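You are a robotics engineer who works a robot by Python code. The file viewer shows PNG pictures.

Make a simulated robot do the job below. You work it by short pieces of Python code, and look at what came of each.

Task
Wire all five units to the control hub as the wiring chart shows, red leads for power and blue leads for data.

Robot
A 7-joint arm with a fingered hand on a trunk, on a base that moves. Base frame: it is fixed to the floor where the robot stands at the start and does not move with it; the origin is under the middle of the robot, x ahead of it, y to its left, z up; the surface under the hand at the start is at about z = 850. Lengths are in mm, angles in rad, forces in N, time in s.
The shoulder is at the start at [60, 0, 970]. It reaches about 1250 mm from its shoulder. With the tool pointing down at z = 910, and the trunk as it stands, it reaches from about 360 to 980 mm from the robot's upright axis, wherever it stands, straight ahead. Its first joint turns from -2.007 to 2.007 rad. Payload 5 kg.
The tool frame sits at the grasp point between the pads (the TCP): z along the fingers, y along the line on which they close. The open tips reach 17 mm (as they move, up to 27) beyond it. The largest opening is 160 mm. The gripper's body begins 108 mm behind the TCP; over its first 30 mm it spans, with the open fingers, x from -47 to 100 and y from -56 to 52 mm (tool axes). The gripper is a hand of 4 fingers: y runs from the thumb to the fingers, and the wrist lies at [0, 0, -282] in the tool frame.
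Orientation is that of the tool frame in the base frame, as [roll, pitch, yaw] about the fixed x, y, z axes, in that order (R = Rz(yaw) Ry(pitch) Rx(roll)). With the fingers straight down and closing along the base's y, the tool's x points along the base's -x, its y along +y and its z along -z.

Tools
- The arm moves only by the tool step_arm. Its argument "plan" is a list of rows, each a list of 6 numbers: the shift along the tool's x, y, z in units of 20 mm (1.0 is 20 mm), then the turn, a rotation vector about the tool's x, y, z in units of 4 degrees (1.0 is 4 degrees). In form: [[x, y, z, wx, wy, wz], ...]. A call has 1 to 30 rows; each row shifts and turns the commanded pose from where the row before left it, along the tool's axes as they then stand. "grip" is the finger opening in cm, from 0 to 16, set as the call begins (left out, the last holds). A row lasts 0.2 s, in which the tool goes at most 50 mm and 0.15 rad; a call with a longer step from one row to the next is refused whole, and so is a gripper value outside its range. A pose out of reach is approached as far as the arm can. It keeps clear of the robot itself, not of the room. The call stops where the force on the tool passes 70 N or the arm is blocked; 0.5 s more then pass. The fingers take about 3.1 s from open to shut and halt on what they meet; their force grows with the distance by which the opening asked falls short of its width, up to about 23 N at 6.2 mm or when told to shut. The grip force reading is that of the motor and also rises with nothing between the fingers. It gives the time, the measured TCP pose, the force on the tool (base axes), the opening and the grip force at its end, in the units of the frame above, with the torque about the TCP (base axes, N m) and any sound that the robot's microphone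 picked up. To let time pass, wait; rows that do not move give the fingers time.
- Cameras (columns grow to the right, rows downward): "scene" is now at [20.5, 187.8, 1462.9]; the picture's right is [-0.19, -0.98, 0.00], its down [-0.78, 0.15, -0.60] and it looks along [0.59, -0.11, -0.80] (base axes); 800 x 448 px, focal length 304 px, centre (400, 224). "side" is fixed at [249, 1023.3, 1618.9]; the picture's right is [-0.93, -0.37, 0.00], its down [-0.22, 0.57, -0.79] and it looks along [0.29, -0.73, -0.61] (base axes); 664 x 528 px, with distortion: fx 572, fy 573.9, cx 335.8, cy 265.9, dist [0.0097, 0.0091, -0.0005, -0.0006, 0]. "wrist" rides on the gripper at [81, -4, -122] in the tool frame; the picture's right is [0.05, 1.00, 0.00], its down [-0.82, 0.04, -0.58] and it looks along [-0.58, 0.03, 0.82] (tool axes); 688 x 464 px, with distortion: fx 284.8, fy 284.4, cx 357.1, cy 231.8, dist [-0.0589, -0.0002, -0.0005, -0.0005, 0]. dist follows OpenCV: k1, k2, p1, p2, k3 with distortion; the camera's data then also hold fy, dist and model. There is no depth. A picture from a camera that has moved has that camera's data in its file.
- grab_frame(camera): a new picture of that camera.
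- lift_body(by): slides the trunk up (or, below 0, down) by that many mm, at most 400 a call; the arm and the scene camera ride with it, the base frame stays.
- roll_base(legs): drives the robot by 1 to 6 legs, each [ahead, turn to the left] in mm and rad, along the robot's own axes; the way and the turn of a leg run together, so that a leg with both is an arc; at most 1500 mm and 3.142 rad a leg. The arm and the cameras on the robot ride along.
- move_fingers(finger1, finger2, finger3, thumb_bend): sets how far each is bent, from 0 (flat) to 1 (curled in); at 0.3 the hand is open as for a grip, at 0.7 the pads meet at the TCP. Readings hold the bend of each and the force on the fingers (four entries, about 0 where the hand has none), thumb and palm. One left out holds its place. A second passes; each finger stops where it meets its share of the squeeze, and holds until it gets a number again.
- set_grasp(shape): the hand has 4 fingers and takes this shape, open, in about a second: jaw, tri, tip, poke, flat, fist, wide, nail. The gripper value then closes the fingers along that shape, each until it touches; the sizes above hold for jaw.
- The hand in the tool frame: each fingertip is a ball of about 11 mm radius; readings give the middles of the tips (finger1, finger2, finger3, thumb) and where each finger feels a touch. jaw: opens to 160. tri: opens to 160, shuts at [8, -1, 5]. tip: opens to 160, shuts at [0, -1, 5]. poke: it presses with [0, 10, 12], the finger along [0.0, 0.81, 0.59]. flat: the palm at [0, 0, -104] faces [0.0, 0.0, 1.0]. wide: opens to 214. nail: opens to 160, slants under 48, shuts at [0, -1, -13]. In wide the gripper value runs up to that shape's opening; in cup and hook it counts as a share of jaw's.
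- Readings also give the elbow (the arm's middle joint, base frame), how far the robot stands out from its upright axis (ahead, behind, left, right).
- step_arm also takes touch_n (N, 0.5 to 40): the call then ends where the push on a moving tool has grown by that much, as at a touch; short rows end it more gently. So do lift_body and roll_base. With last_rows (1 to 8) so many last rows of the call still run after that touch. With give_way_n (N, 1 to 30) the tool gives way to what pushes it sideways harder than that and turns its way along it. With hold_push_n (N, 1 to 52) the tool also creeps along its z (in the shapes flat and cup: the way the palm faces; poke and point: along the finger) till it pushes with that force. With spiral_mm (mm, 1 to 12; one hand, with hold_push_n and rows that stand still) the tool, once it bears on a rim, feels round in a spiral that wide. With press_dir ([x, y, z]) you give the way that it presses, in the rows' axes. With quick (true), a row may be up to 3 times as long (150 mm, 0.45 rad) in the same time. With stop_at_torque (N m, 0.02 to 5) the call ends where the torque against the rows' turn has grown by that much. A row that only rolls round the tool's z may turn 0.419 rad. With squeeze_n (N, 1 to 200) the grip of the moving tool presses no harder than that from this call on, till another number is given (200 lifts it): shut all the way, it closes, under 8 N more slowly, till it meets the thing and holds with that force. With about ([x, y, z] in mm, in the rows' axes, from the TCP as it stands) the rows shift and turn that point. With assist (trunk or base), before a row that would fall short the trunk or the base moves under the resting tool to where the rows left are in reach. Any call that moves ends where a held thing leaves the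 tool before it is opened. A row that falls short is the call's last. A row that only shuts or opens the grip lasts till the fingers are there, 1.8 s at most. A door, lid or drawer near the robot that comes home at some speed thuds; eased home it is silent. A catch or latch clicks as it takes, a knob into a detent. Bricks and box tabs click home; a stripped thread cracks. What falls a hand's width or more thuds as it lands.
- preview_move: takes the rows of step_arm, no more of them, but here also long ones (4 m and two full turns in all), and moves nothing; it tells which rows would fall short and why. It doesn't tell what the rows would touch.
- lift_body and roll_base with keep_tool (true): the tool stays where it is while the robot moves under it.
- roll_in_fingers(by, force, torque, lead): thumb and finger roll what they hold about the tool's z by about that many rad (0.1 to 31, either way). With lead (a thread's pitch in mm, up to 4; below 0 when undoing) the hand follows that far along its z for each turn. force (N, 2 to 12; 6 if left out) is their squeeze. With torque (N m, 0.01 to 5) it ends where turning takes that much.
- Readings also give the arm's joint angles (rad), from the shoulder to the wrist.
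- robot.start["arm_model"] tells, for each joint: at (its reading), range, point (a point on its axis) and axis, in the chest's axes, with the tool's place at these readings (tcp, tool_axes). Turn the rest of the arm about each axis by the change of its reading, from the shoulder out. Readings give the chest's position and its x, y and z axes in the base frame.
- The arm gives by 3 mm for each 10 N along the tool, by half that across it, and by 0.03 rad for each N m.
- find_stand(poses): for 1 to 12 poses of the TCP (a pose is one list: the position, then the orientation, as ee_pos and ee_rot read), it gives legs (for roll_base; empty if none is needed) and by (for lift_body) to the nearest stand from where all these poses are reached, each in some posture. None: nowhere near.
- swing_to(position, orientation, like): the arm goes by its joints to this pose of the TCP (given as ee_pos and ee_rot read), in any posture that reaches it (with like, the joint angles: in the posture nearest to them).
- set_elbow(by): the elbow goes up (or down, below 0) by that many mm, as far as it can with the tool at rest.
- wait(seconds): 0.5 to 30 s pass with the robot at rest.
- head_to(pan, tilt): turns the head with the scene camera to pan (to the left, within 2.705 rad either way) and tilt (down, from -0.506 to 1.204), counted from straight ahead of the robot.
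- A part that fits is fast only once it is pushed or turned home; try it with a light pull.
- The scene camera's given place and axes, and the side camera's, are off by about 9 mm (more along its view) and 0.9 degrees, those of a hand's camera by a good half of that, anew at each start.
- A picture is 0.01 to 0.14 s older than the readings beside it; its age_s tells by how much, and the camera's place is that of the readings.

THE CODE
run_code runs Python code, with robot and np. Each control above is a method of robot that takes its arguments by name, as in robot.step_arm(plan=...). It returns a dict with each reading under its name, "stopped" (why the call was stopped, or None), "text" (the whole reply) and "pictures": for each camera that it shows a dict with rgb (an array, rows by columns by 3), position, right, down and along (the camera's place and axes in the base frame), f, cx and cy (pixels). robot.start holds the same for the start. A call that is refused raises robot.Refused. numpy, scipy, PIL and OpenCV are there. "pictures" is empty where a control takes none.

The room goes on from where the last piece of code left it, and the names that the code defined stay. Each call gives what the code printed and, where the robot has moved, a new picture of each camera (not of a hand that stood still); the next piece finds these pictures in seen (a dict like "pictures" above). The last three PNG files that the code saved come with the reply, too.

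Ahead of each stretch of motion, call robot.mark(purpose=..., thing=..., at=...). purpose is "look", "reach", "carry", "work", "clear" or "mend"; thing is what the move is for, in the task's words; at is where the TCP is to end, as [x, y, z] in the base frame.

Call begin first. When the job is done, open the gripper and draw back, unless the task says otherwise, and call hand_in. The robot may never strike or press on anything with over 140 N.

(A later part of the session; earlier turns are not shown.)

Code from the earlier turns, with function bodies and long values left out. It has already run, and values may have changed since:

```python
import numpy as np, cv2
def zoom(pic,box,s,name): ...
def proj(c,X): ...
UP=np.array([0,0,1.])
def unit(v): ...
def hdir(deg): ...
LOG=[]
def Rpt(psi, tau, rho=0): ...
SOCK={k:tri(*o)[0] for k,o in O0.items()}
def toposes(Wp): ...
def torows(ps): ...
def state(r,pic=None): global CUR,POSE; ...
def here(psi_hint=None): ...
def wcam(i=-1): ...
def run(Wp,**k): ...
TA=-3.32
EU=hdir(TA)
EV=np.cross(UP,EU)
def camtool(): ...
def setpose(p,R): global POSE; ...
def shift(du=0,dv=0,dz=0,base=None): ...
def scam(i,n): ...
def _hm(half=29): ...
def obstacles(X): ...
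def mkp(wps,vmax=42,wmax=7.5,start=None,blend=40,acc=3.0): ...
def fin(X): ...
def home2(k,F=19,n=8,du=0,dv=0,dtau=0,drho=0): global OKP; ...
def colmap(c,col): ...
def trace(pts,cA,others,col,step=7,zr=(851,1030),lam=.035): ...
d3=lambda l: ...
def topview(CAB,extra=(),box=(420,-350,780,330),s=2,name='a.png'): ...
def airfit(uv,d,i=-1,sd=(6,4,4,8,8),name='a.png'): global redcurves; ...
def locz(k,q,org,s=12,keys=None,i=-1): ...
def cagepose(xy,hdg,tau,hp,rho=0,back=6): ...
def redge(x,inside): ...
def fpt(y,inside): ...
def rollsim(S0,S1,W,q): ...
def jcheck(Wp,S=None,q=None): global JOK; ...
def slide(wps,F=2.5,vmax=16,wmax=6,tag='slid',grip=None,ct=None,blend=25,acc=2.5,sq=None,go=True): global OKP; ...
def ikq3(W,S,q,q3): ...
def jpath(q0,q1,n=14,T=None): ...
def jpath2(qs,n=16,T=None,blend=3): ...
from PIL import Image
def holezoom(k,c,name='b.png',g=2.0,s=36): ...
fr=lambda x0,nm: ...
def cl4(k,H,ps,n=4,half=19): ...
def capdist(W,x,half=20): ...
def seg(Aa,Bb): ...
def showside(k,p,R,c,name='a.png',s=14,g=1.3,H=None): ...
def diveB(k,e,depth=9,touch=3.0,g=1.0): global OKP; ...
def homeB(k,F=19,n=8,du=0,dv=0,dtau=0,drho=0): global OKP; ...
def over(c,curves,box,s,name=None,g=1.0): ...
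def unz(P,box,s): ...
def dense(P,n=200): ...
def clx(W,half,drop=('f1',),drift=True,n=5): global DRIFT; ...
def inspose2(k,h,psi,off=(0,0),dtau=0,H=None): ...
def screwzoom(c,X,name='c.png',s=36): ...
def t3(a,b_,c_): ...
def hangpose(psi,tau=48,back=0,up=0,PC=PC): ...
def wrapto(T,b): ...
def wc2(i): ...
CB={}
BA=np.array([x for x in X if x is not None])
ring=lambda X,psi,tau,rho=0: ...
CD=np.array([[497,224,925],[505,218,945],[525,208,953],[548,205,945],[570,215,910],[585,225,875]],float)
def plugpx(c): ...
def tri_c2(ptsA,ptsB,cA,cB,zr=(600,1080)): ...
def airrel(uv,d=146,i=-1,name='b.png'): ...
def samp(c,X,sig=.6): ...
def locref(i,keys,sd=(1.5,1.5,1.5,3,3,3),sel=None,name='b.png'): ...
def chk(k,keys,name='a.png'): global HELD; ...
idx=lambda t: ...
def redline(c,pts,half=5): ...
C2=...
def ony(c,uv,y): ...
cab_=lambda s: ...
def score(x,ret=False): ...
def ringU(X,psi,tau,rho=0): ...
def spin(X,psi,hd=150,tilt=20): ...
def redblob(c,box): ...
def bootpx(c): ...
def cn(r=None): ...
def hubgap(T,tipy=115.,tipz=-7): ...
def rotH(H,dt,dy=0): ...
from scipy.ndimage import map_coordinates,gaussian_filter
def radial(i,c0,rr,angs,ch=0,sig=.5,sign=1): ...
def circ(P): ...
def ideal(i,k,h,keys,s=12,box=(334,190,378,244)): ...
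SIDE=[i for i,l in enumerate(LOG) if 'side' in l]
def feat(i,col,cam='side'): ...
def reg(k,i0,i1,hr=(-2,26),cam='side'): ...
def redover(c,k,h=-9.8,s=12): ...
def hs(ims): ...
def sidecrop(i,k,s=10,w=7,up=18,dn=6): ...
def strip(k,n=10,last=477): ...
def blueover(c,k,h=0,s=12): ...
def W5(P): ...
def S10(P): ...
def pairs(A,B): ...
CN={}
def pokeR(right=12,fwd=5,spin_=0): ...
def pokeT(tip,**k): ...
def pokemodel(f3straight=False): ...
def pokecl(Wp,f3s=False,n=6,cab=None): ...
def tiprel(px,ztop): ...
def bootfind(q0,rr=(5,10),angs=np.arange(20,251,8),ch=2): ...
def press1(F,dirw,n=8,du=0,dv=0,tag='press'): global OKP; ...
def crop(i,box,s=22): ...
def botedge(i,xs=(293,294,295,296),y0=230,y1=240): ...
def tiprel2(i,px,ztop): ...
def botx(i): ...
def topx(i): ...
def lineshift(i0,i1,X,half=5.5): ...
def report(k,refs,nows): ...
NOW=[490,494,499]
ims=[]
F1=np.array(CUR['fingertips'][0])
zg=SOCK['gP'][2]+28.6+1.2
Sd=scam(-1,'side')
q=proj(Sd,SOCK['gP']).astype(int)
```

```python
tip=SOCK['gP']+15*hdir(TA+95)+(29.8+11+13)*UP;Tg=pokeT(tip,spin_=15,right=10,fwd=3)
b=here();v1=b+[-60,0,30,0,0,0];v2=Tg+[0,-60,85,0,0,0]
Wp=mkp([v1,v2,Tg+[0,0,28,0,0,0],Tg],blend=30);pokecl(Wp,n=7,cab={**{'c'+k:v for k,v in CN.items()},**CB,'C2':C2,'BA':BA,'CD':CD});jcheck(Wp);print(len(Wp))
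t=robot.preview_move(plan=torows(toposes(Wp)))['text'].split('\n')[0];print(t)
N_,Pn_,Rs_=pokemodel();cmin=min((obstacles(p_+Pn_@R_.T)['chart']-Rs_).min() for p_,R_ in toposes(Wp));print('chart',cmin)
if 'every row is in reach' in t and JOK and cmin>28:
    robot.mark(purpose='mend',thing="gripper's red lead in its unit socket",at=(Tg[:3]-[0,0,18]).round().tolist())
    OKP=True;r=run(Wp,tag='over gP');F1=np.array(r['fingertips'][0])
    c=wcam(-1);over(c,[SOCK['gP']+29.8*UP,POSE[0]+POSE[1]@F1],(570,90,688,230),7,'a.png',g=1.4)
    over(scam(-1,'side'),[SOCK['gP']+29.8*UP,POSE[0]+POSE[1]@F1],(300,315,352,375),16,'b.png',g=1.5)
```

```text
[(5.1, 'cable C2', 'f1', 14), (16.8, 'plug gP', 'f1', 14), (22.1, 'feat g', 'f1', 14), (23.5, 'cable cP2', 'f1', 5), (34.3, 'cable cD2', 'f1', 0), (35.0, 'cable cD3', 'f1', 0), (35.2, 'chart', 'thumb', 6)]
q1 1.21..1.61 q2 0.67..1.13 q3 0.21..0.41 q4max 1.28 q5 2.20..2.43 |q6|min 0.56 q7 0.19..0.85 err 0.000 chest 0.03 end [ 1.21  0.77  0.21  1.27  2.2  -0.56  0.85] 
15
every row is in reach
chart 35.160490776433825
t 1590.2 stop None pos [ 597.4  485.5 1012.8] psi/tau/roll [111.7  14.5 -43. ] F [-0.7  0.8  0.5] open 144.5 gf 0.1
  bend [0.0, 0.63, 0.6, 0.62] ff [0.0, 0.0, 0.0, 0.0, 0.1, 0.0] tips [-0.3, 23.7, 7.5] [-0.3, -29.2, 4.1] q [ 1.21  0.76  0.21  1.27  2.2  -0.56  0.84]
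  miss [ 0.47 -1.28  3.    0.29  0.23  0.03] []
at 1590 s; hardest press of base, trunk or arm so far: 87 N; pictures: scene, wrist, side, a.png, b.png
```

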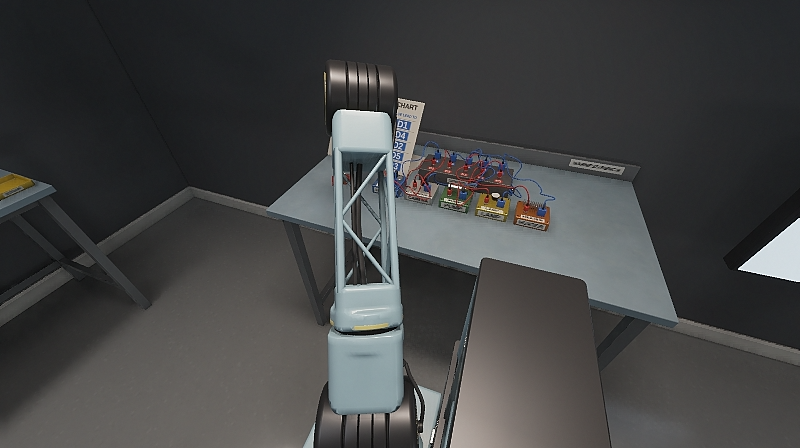

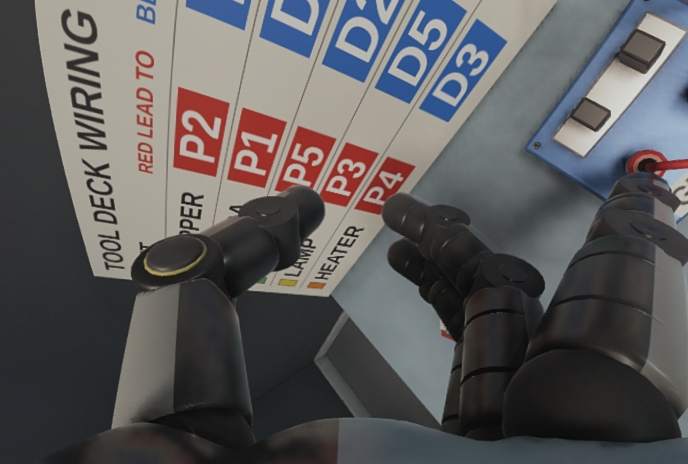

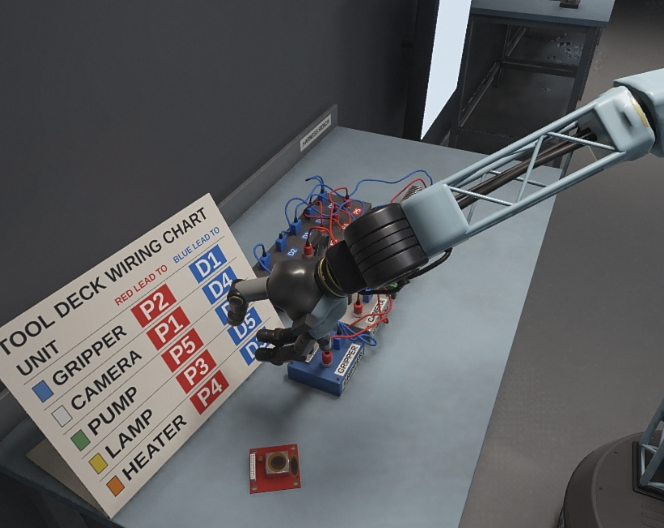

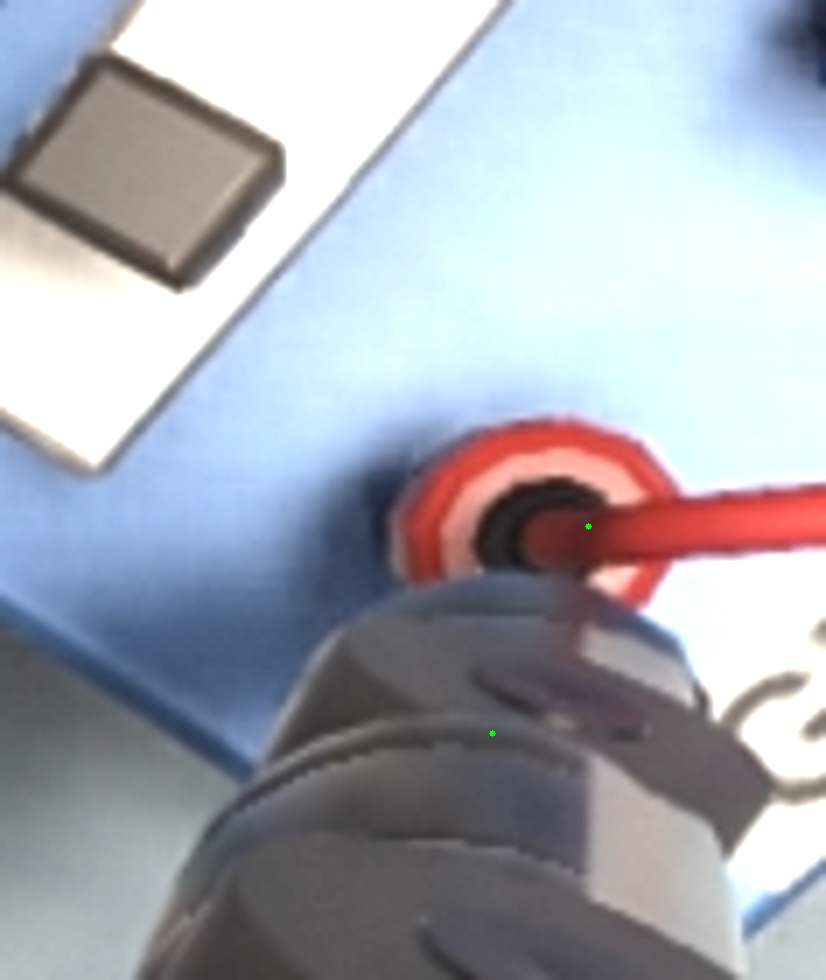

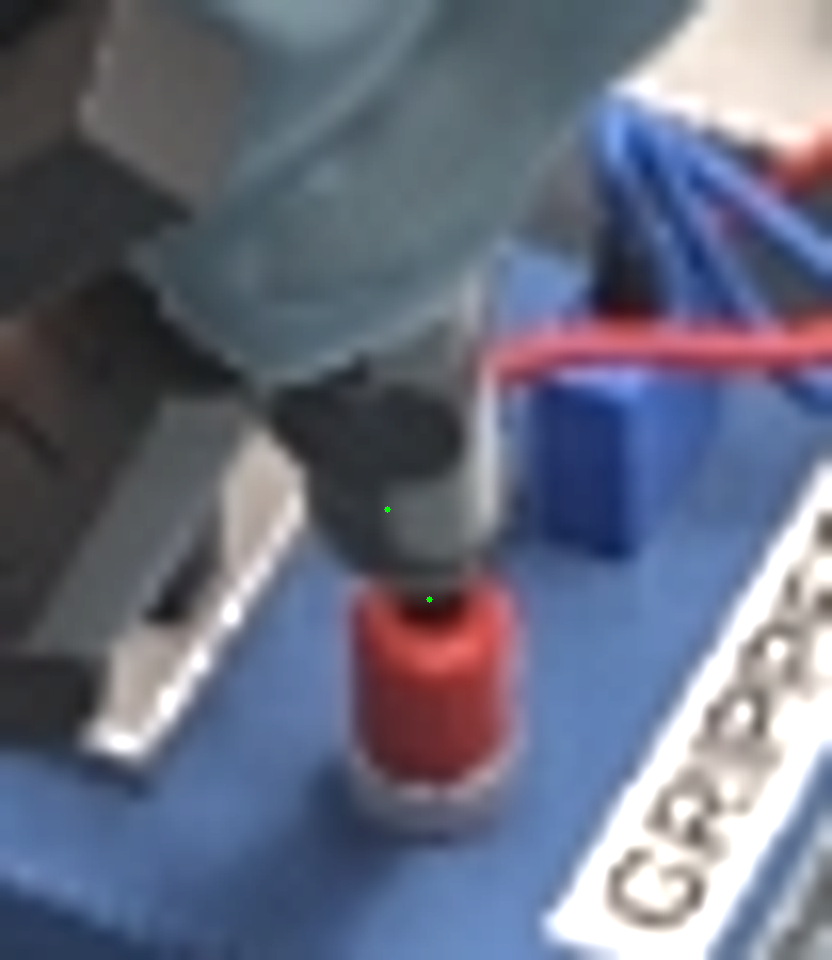

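```python
e=tiprel((570+543/7-.5,90+535/7-.5),zg);print(e)
b=here();gap=e[2]-11
P_=[(0,0,0),(.4*(4.5-e[0]),.3*(12.5-e[1]),-.25*(gap-4)),(.8*(4.5-e[0]),.7*(12.5-e[1]),-.62*(gap-4)),(4.5-e[0],12-e[1],-.9*(gap-4)),(4.5-e[0],10.5-e[1],-(gap-4))]
W=np.array([shift(*x,b) for x in P_]);OKP=True
robot.mark(purpose='mend',thing="press the gripper's red plug home",at=(W[-1][:3]-[0,0,9]).round().tolist())
r=run(W,tag='near gP press',touch_n=3);print(r['finger forces'],r.get('touch'));F1=np.array(r['fingertips'][0])
c=wcam(-1);over(c,[SOCK['gP']+29.8*UP,POSE[0]+POSE[1]@F1],(570,90,688,230),7,'a.png',g=1.2)
over(scam(-1,'side'),[SOCK['gP']+29.8*UP,POSE[0]+POSE[1]@F1],(300,315,352,375),16,'b.png',g=1.5)
```

```text
[-3.69 11.06 26.64]
t 1591.5 stop None pos [ 605.5  486.3 1001.1] psi/tau/roll [111.6  14.5 -43. ] F [ 0.9  0.1 -1.2] open 144.6 gf 0.3
  bend [0.0, 0.63, 0.6, 0.62] ff [0.1, 0.0, 0.0, 0.0, 0.0, 0.0] tips [-0.3, 23.7, 7.5] [-0.3, -29.2, 4.1] q [ 1.21  0.78  0.21  1.26  2.2  -0.55  0.84]
  miss [-1.46  0.78 -0.75 -0.02  0.02 -0.01] []
[0.1, 0.0, 0.0, 0.0, 0.0, 0.0] None
at 1592 s; hardest press of base, trunk or arm so far: 87 N; pictures: scene, wrist, side, a.png, b.png
```

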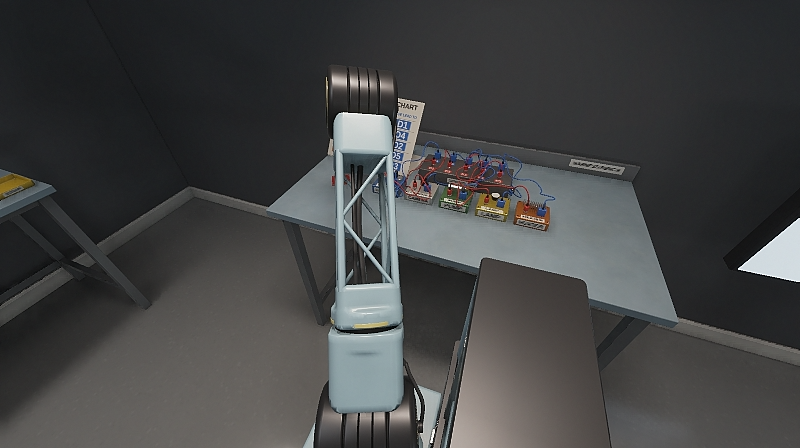

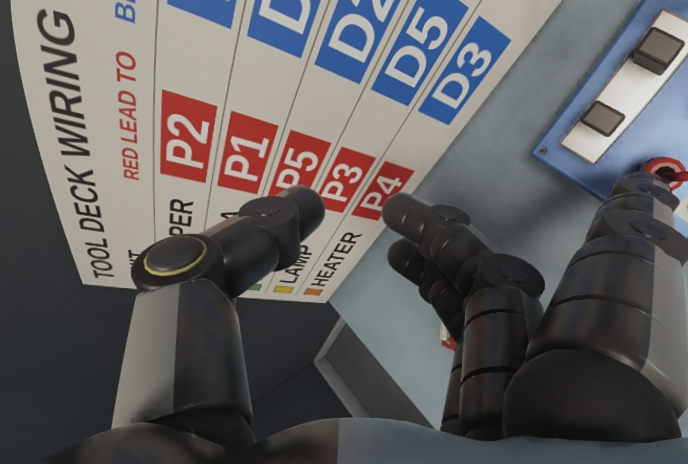

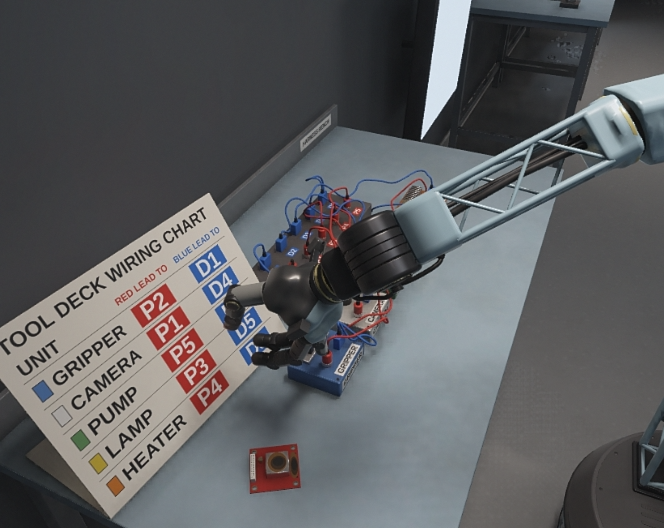

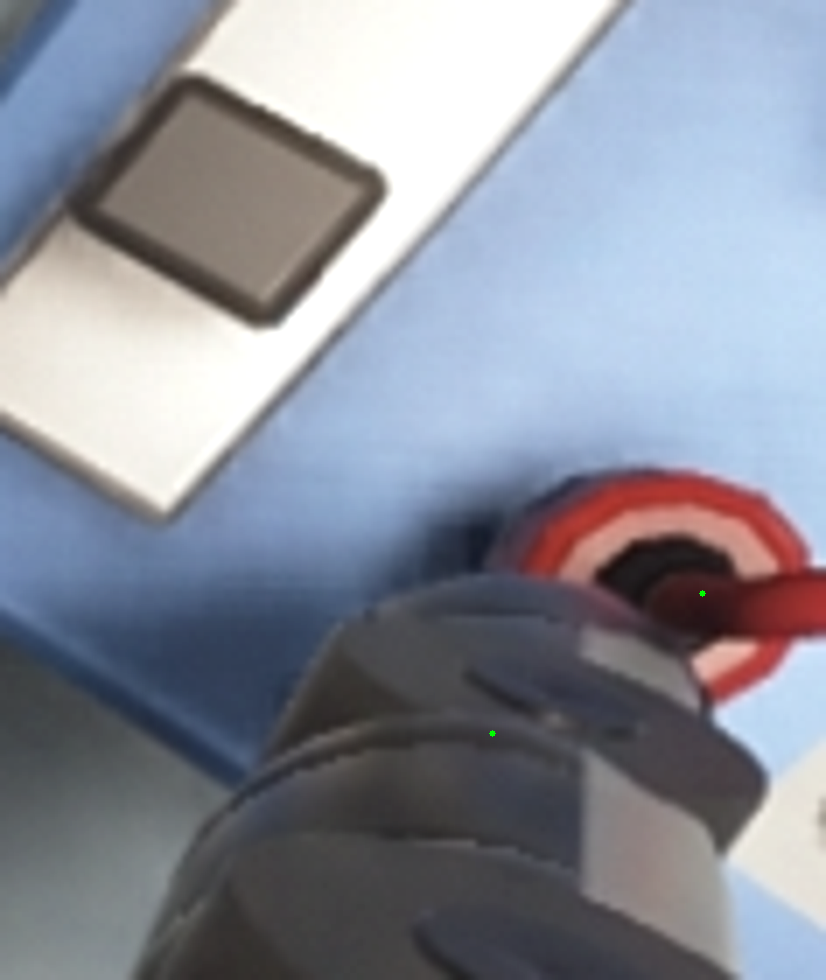

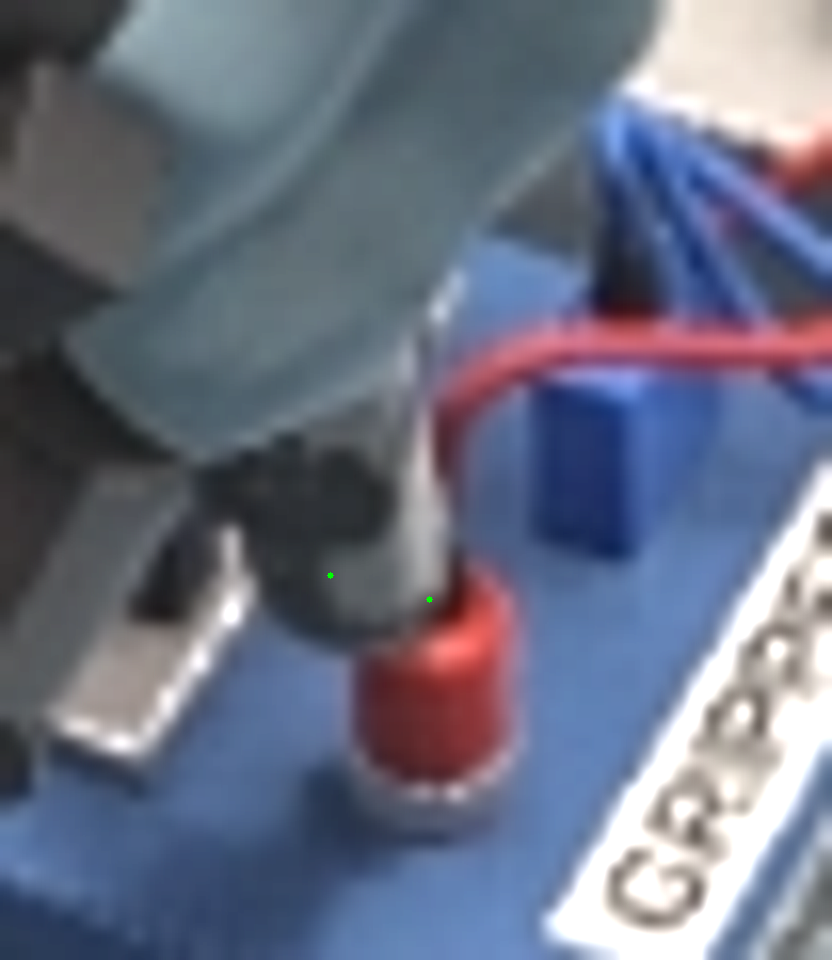

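```python
e=tiprel((570+667/7-.5,90+595/7-.5),zg);print(e)
r=press1(6,-UP-.15*EV,n=6,du=0,dv=float(np.clip(10-e[1],-1.5,0)),tag='press gP')
def gPview():
    n=len(LOG)-1;report('gP',[379,391,399],[n])
    c=wcam(-1);over(c,[SOCK['gP']+29.8*UP],(570,90,688,230),7,'a.png',g=1.2)
    Image.fromarray(np.hstack([crop(i,(317,345,337,371),16) for i in(399,499,n-1,n)])).save('b.png')
gPview()
```

```text
[ 3.29 11.98 14.23]
None F [1.5, 2.1, 4.5] moved [-1.2 -4.3 -9.3] f1 [29.6, 122.5, -13.0] [4.6, 0.0, 0.0, 0.0, 0.1, 0.1] touch [[34.5, 134.2, -9.4], None, None, None] []
gP ring 1.6(0.20) top 1.9(0.18) boot 2.4(0.15)
at 1593 s; hardest press of base, trunk or arm so far: 87 N; pictures: scene, wrist, side, a.png, b.png
```

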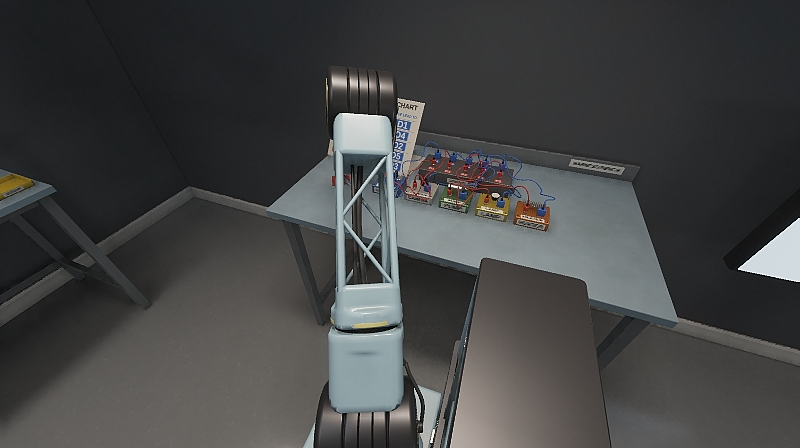

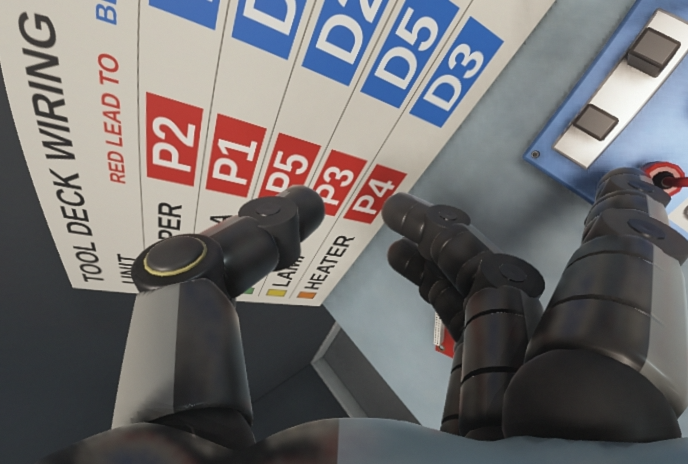

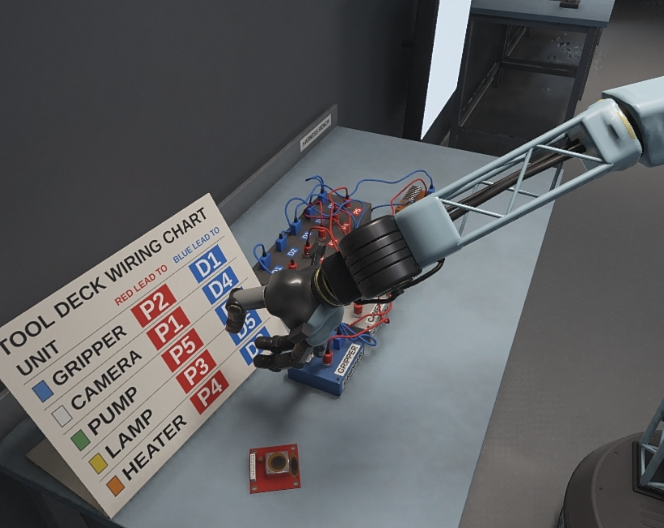

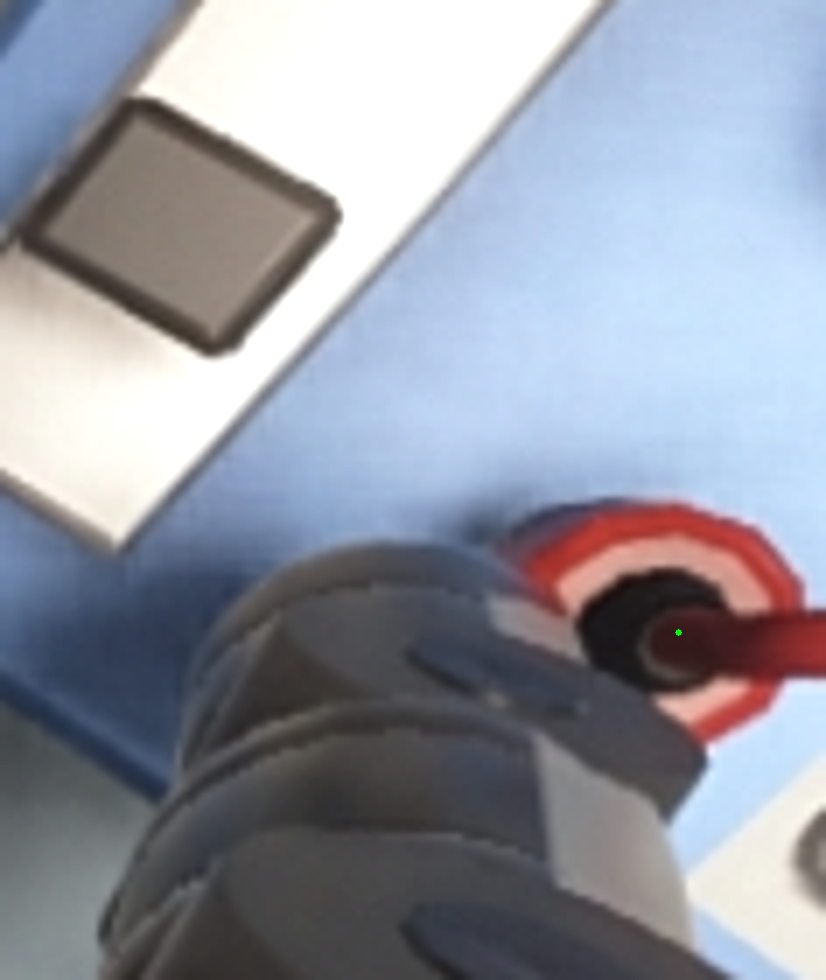

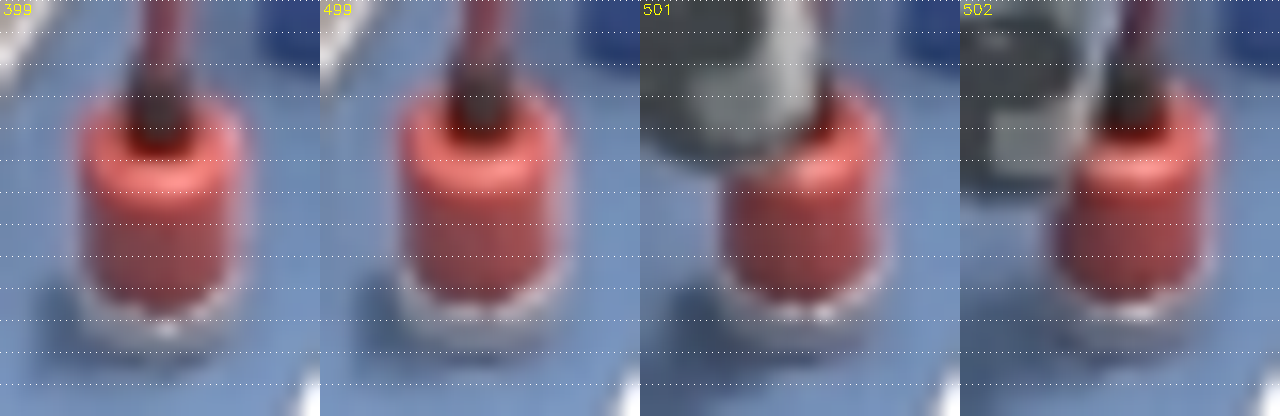

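```python
print(tiprel2(len(LOG)-1,(570+660/7-.5,90+630/7-.5),zg))
r=press1(12,-UP+.15*EU,n=8,du=2.5,dv=1.0,tag='press gP');gPview()
```

```text
[array([ 9.3, 12.3,  7.5]), array([ 5.3,  4.2, -2.1])]
None F [2.3, 3.6, 12.5] moved [ 2.6  2.9 -2.7] f1 [29.5, 123.8, -13.3] [13.5, 0.0, 0.0, 0.0, 0.0, 0.1] touch [[34.6, 136.6, -12.1], None, None, None] []
gP ring 0.9(0.20) top 1.6(0.17) boot 2.0(0.15)
at 1595 s; hardest press of base, trunk or arm so far: 87 N; pictures: scene, wrist, side, a.png, b.png
```

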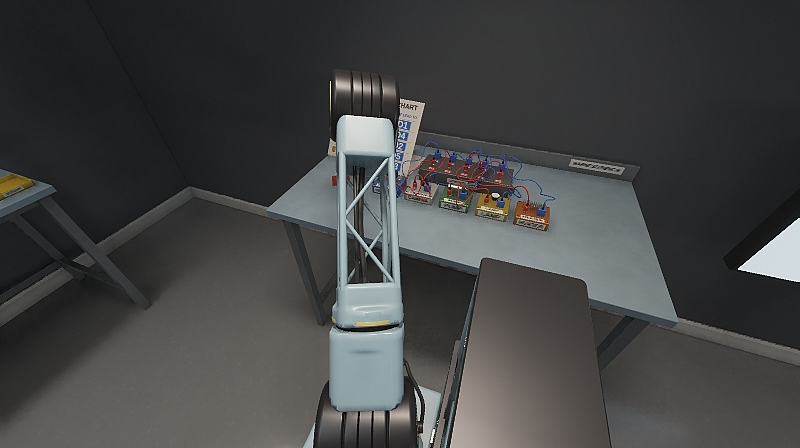

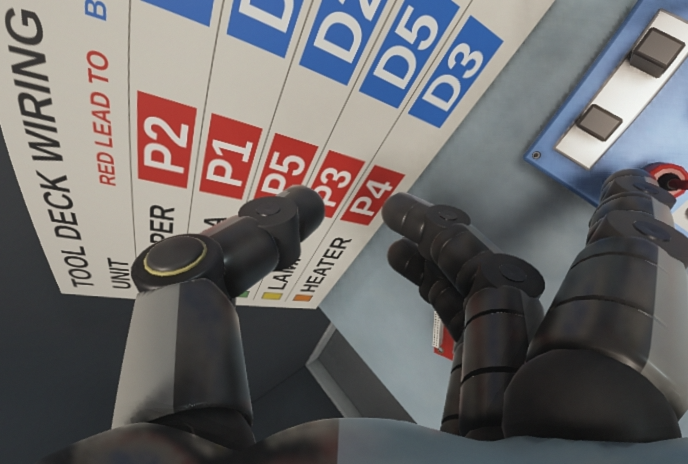

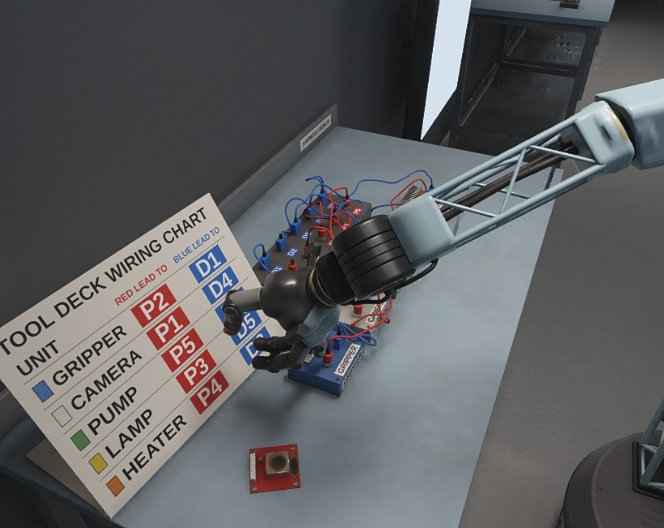

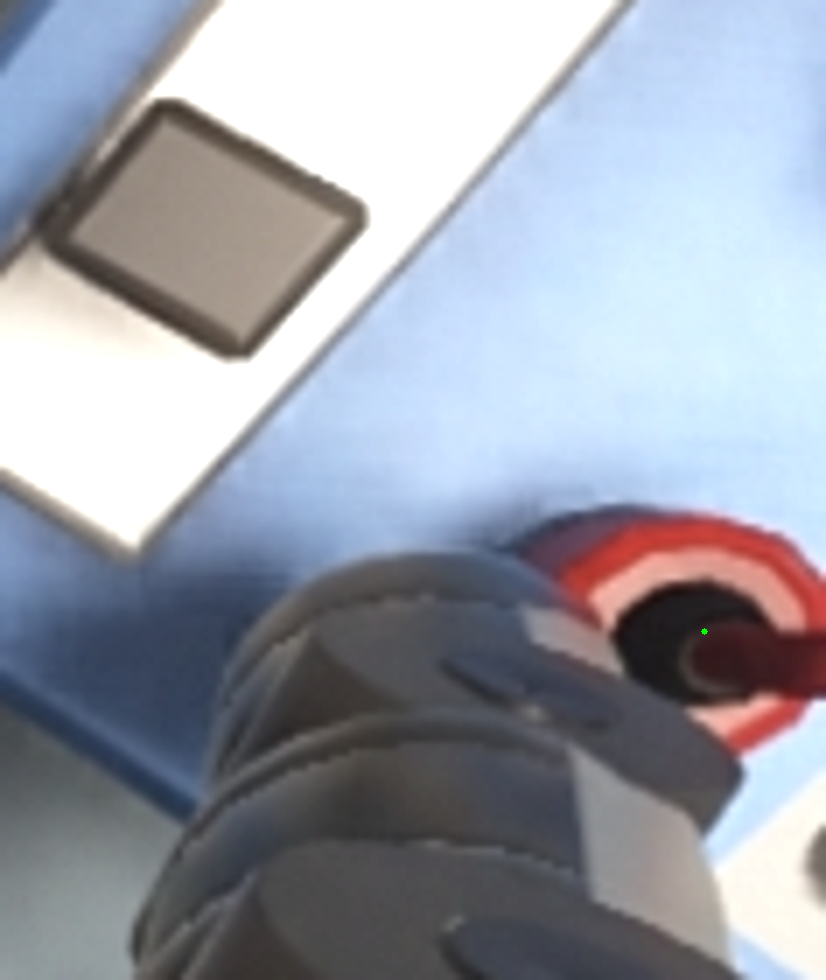

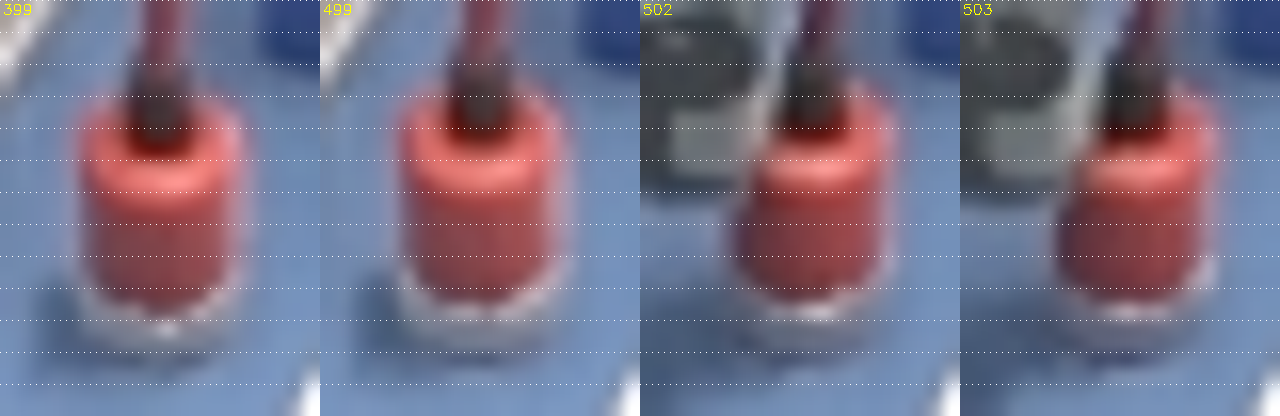

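```python
r=press1(15,-UP+.1*EU+.1*EV,n=8,du=2.0,dv=2.8,tag='press gP');gPview()
```

```text
None F [2.5, 2.1, 14.9] moved [ 1.4  1.8 -2.1] f1 [29.9, 121.6, -12.8] [15.3, 0.0, 0.0, 0.0, 0.1, 0.0] touch [[33.6, 134.8, -12.2], None, None, None] []
gP ring 0.1(0.09) top 0.1(0.06) boot 0.0(0.04)
at 1597 s; hardest press of base, trunk or arm so far: 87 N; pictures: scene, wrist, side, a.png, b.png
```

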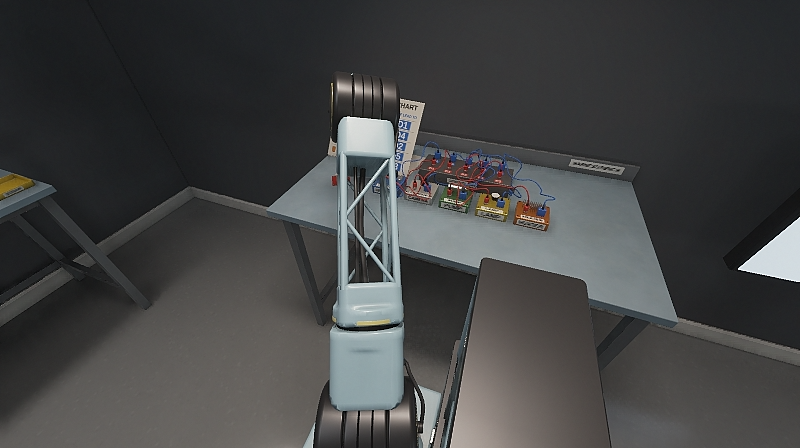

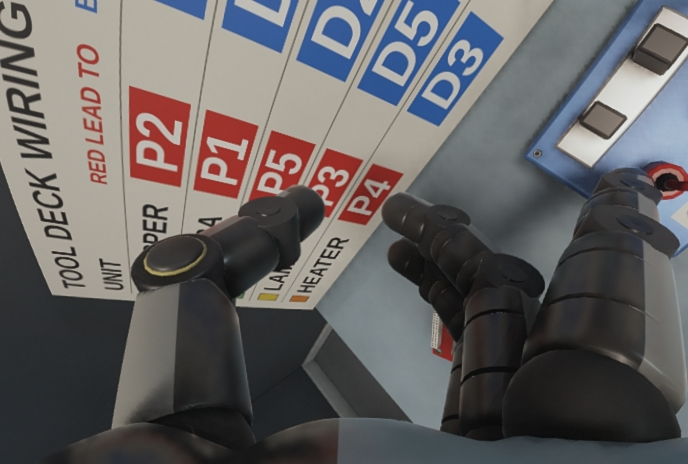

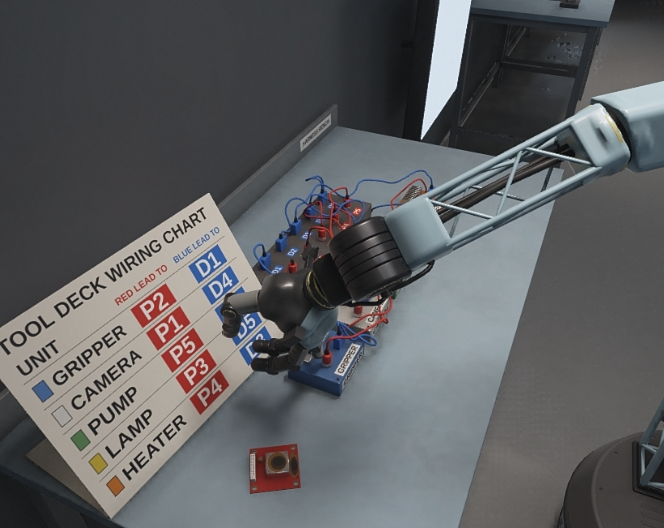

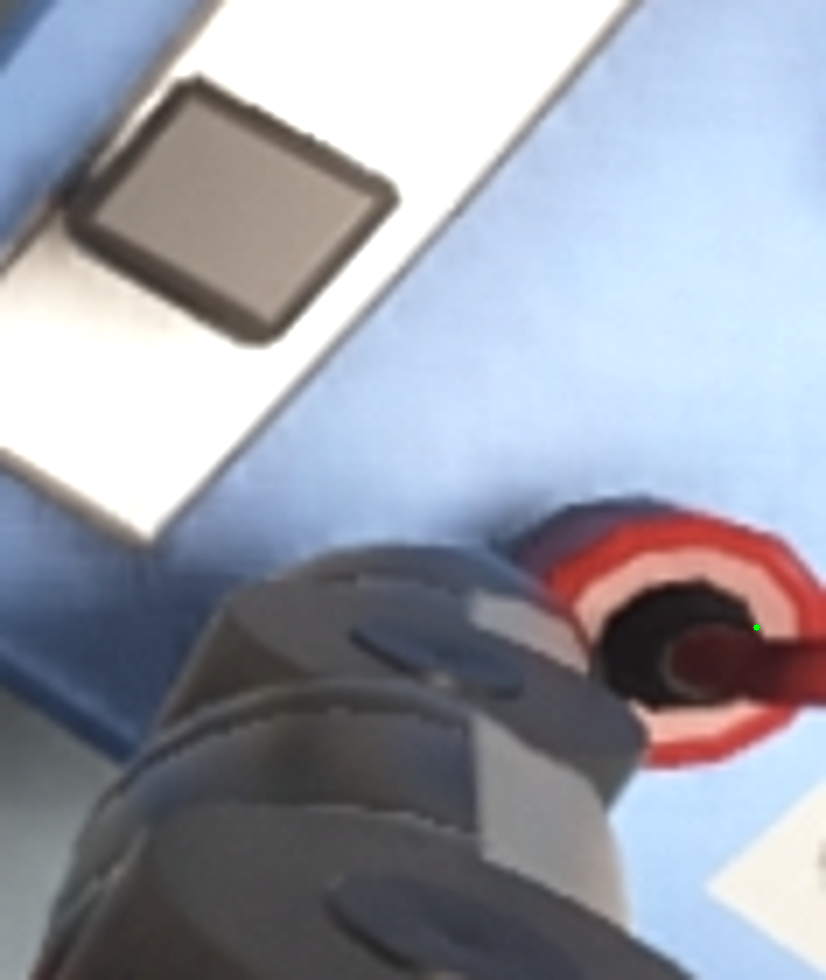

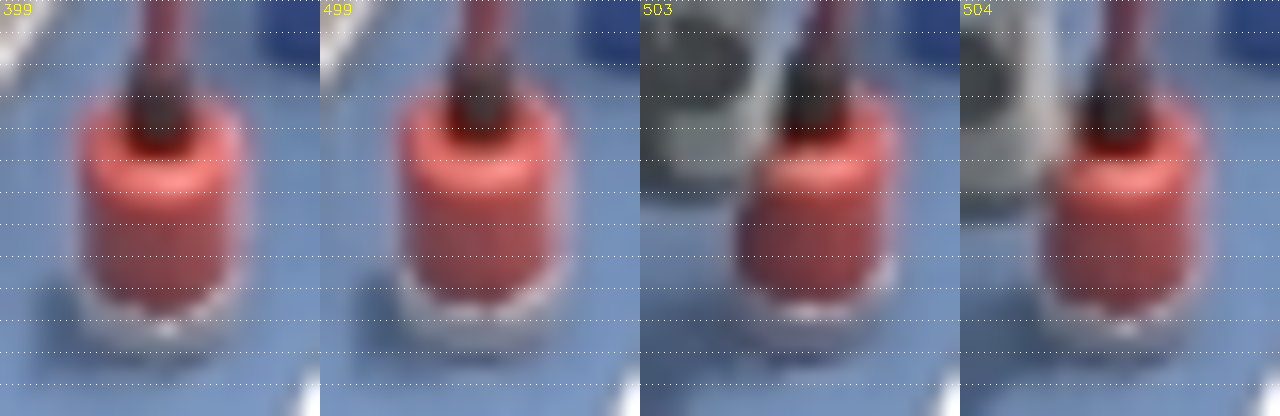

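```python
b=here();T=shift(-8,6,58,b)
robot.mark(purpose='clear',thing="gripper's red lead",at=(T[:3]+[-210,-60,70]).round().tolist())
W=np.array([b,shift(-1,-.6,3,b),shift(-2.2,-1.2,7,b),shift(-3,-1,12,b),shift(-3,2,22,b),shift(-4,5,38,b),T])
pokecl(W[3:],n=5,cab={'C2':C2,'BA':BA});OKP=True
r=run(W,tag='clear gP press');report('gP',[379,391,399],[len(LOG)-1])
b=here();Tend=b+[-210,-60,70,0,0,0]
Wp=mkp([b+[-30,0,50,0,0,0],Tend],blend=30);pokecl(Wp,n=5,cab={'C2':C2,'BA':BA,'CD':CD});Q=jcheck(Wp)
N_,Pn_,Rs_=_hm(92);print([round(float((obstacles(p_+Pn_@R_.T)['chart']-Rs_).min())) for p_,R_ in toposes(Wp)])
print(robot.preview_move(plan=torows(toposes(Wp)))['text'].split('\n')[0])
```

```text
[(4.3, 'cable C2', 'f1', 0), (9.5, 'plug gP', 'f1', 0), (12.1, 'feat g', 'f1', 0), (36.9, 'unit g', 'f1', 0), (44.0, 'plug gD', 'f1', 0)]
t 1598.8 stop None pos [ 600.   489.9 1038.3] psi/tau/roll [111.7  14.6 -43. ] F [ 0.5 -0.6 -1. ] open 139.9 gf 0.0
  bend [0.02, 0.63, 0.6, 0.62] ff [0.0, 0.0, 0.0, 0.1, 0.0, 0.0] tips [-0.3, 23.7, 7.5] [-0.3, -29.2, 4.1] q [ 1.23  0.76  0.25  1.23  2.22 -0.6   0.79]
  miss [-0.57 -3.78 -7.34 -0.77 -0.85 -2.19] []
gP ring 0.0(0.10) top 0.0(0.05) boot 0.0(0.03)
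[(26.8, 'cable C2', 'f1', 0), (44.0, 'plug gP', 'f1', 0), (44.8, 'feat g', 'f1', 0), (67.1, 'plug gD', 'f1', 0), (71.3, 'unit g', 'f1', 0)]
q1 1.19..1.23 q2 0.29..0.76 q3 0.21..0.27 q4max 1.83 q5 2.16..2.25 |q6|min 0.52 q7 0.79..1.02 err 0.000 chest -0.11 end [ 1.19  0.29  0.21  1.83  2.16 -0.52  1.02] 
[90, 99, 118, 150, 180, 210, 240, 269, 287, 295]
every row is in reach
at 1599 s; hardest press of base, trunk or arm so far: 87 N; pictures: scene, wrist, side
```

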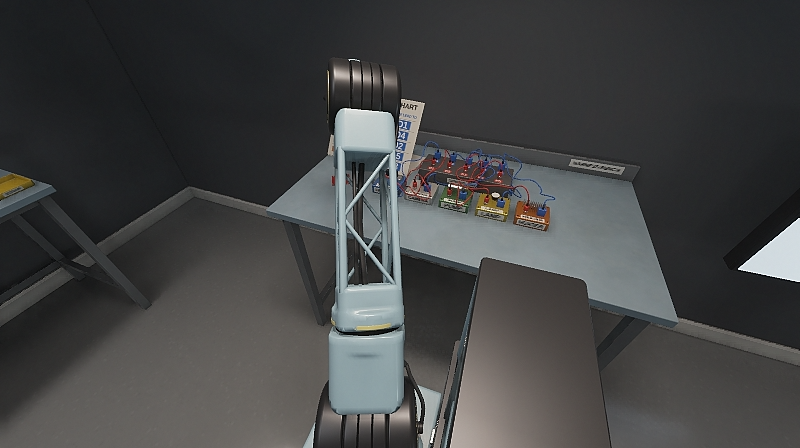

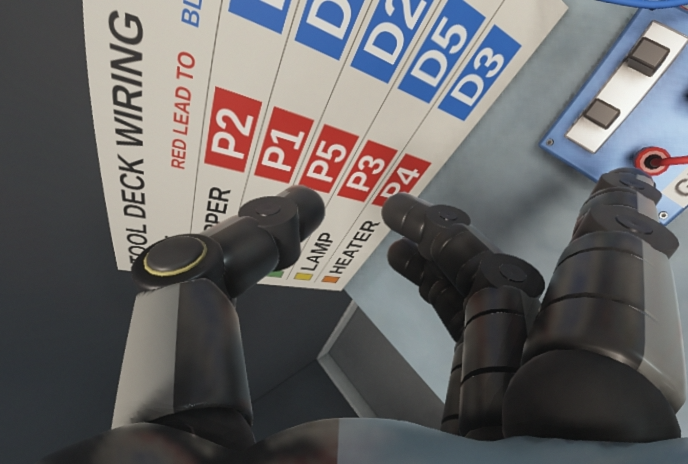

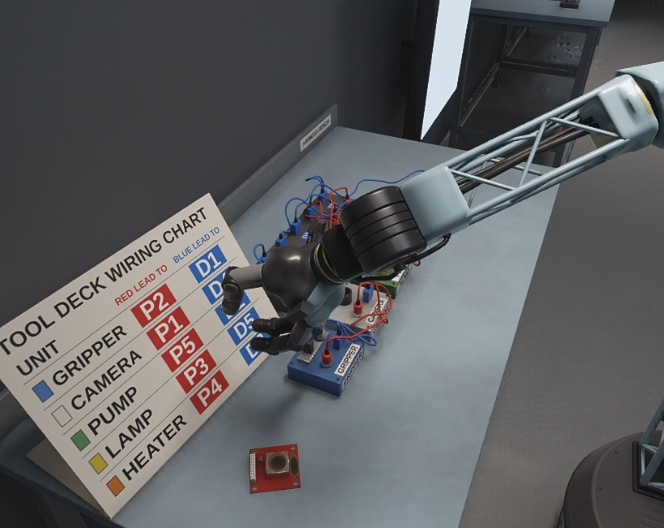

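```python
Sd=scam(-1,'side');ct=camtool()
for Tend in [np.r_[370,230,1180,wrapto(np.r_[0,0,0,175,48,0],b)[3:]],np.r_[330,160,1150,wrapto(np.r_[0,0,0,177,55,0],b)[3:]],np.r_[400,130,1200,wrapto(np.r_[0,0,0,177,45,0],b)[3:]]]:
    Wp=mkp([b+[-30,0,55,0,0,0],Tend],blend=30);pokecl(Wp,True,n=3,cab={'C2':C2,'BA':BA,'CD':CD});Q=jcheck(Wp)
    Re=Rpt(*Tend[3:]);X=Tend[:3]+Pn_@Re.T;q=proj(Sd,X);print(len(Wp),'side px',q.min(0).round(),q.max(0).round())
    cw=dict(ct);cw['position']=Tend[:3]+Re@ct['position']
    for k in('right','down','along'): cw[k]=Re@np.array(ct[k])
    print({k:proj(cw,SOCK[k]).round().tolist() for k in('D1','D5','P3','gP','pP','hD')})
```

```text
[(26.8, 'cable C2', 'f1', 0), (44.0, 'plug gP', 'f1', 0), (44.8, 'feat g', 'f1', 0)]
q1 1.23..1.72 q2 0.06..0.76 q3 0.25..0.44 q4max 1.99 q5 2.19..2.35 |q6|min 0.40 q7 -0.59..0.80 err 0.000 chest 0.01 end [ 1.72  0.06  0.44  1.99  2.35 -0.4  -0.59] 
15 side px [417.  74.] [638. 217.]
{'D1': [339.0, 68.0], 'D5': [487.0, 76.0], 'P3': [416.0, 101.0], 'gP': [234.0, 186.0], 'pP': [401.0, 190.0], 'hD': [581.0, 196.0]}
[(26.8, 'cable C2', 'f1', 0), (44.0, 'plug gP', 'f1', 0), (44.8, 'feat g', 'f1', 0)]
q1 1.23..1.55 q2 -0.04..0.76 q3 0.12..0.28 q4max 2.23 q5 1.58..2.24 |q6|min 0.14 q7 0.09..0.80 err 0.000 chest 0.00 end [ 1.55 -0.04  0.12  2.23  1.58 -0.14  0.09] 
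15 side px [454.  87.] [673. 215.]
{'D1': [305.0, 69.0], 'D5': [452.0, 80.0], 'P3': [379.0, 101.0], 'gP': [190.0, 176.0], 'pP': [360.0, 185.0], 'hD': [551.0, 197.0]}
[(26.8, 'cable C2', 'f1', 0), (44.0, 'plug gP', 'f1', 0), (44.8, 'feat g', 'f1', 0)]
q1 1.23..2.00 q2 0.10..0.76 q3 0.25..0.63 q4max 1.92 q5 2.23..2.52 |q6|min 0.39 q7 -0.91..0.80 err 0.082 chest 0.07 end [ 2.    0.1   0.57  1.92  2.52 -0.39 -0.91] 
15 side px [418.  23.] [611. 171.]
{'D1': [288.0, 76.0], 'D5': [440.0, 87.0], 'P3': [363.0, 113.0], 'gP': [180.0, 194.0], 'pP': [342.0, 203.0], 'hD': [528.0, 213.0]}
at 1599 s; hardest press of base, trunk or arm so far: 87 N; pictures: none, as the robot has not moved
```

```python
Tend=np.r_[375,230,1200,wrapto(np.r_[0,0,0,175,48,0],b)[3:]]
Wp=mkp([b+[-30,0,55,0,0,0],Tend],blend=30);pokecl(Wp,True,n=3,cab={'C2':C2,'BA':BA,'CD':CD});Q=jcheck(Wp)
t=robot.preview_move(plan=torows(toposes(Wp)))['text'].split('\n')[0];print(t)
if JOK and 'every row is in reach' in t:
    robot.mark(purpose='clear',thing='wired hub and units',at=Tend[:3].round().tolist())
    OKP=True;r=run(Wp,tag='final',grip=16);print(r['fingertips'])
    zoom(LOG[-1]['wrist'],(190,20,640,260),4,'a.png');zoom(LOG[-1]['side'],(235,160,465,400),6,'b.png');zoom(LOG[-1]['scene'],(320,130,570,240),7,'c.png')
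```

```text
[(26.8, 'cable C2', 'f1', 0), (44.0, 'plug gP', 'f1', 0), (44.8, 'feat g', 'f1', 0)]
q1 1.23..1.75 q2 0.05..0.76 q3 0.25..0.47 q4max 1.95 q5 2.21..2.42 |q6|min 0.43 q7 -0.67..0.80 err 0.000 chest 0.01 end [ 1.75  0.05  0.47  1.95  2.42 -0.43 -0.67] 
every row is in reach
t 1602.1 stop None pos [ 375.3  230.6 1198.6] psi/tau/roll [174.9  48.   -0.2] F [ 0.4 -0.1  0.3] open 159.9 gf 0.1
  bend [0.02, 0.3, 0.01, 0.3] ff [0.0, 0.0, 0.0, 0.1, 0.1, 0.0] tips [0.4, 91.1, 6.4] [0.2, -92.9, 3.8] q [ 1.73  0.06  0.45  1.95  2.41 -0.43 -0.66]
  miss [ 1.11  1.77 -2.46 -0.03  0.13 -0.21] []
[[29.9, 121.6, -12.8], [0.4, 91.1, 6.4], [-29.9, 125.1, -14.6], [0.2, -92.9, 3.8]]
at 1602 s; hardest press of base, trunk or arm so far: 87 N; pictures: scene, wrist, side, a.png, b.png, c.png
```

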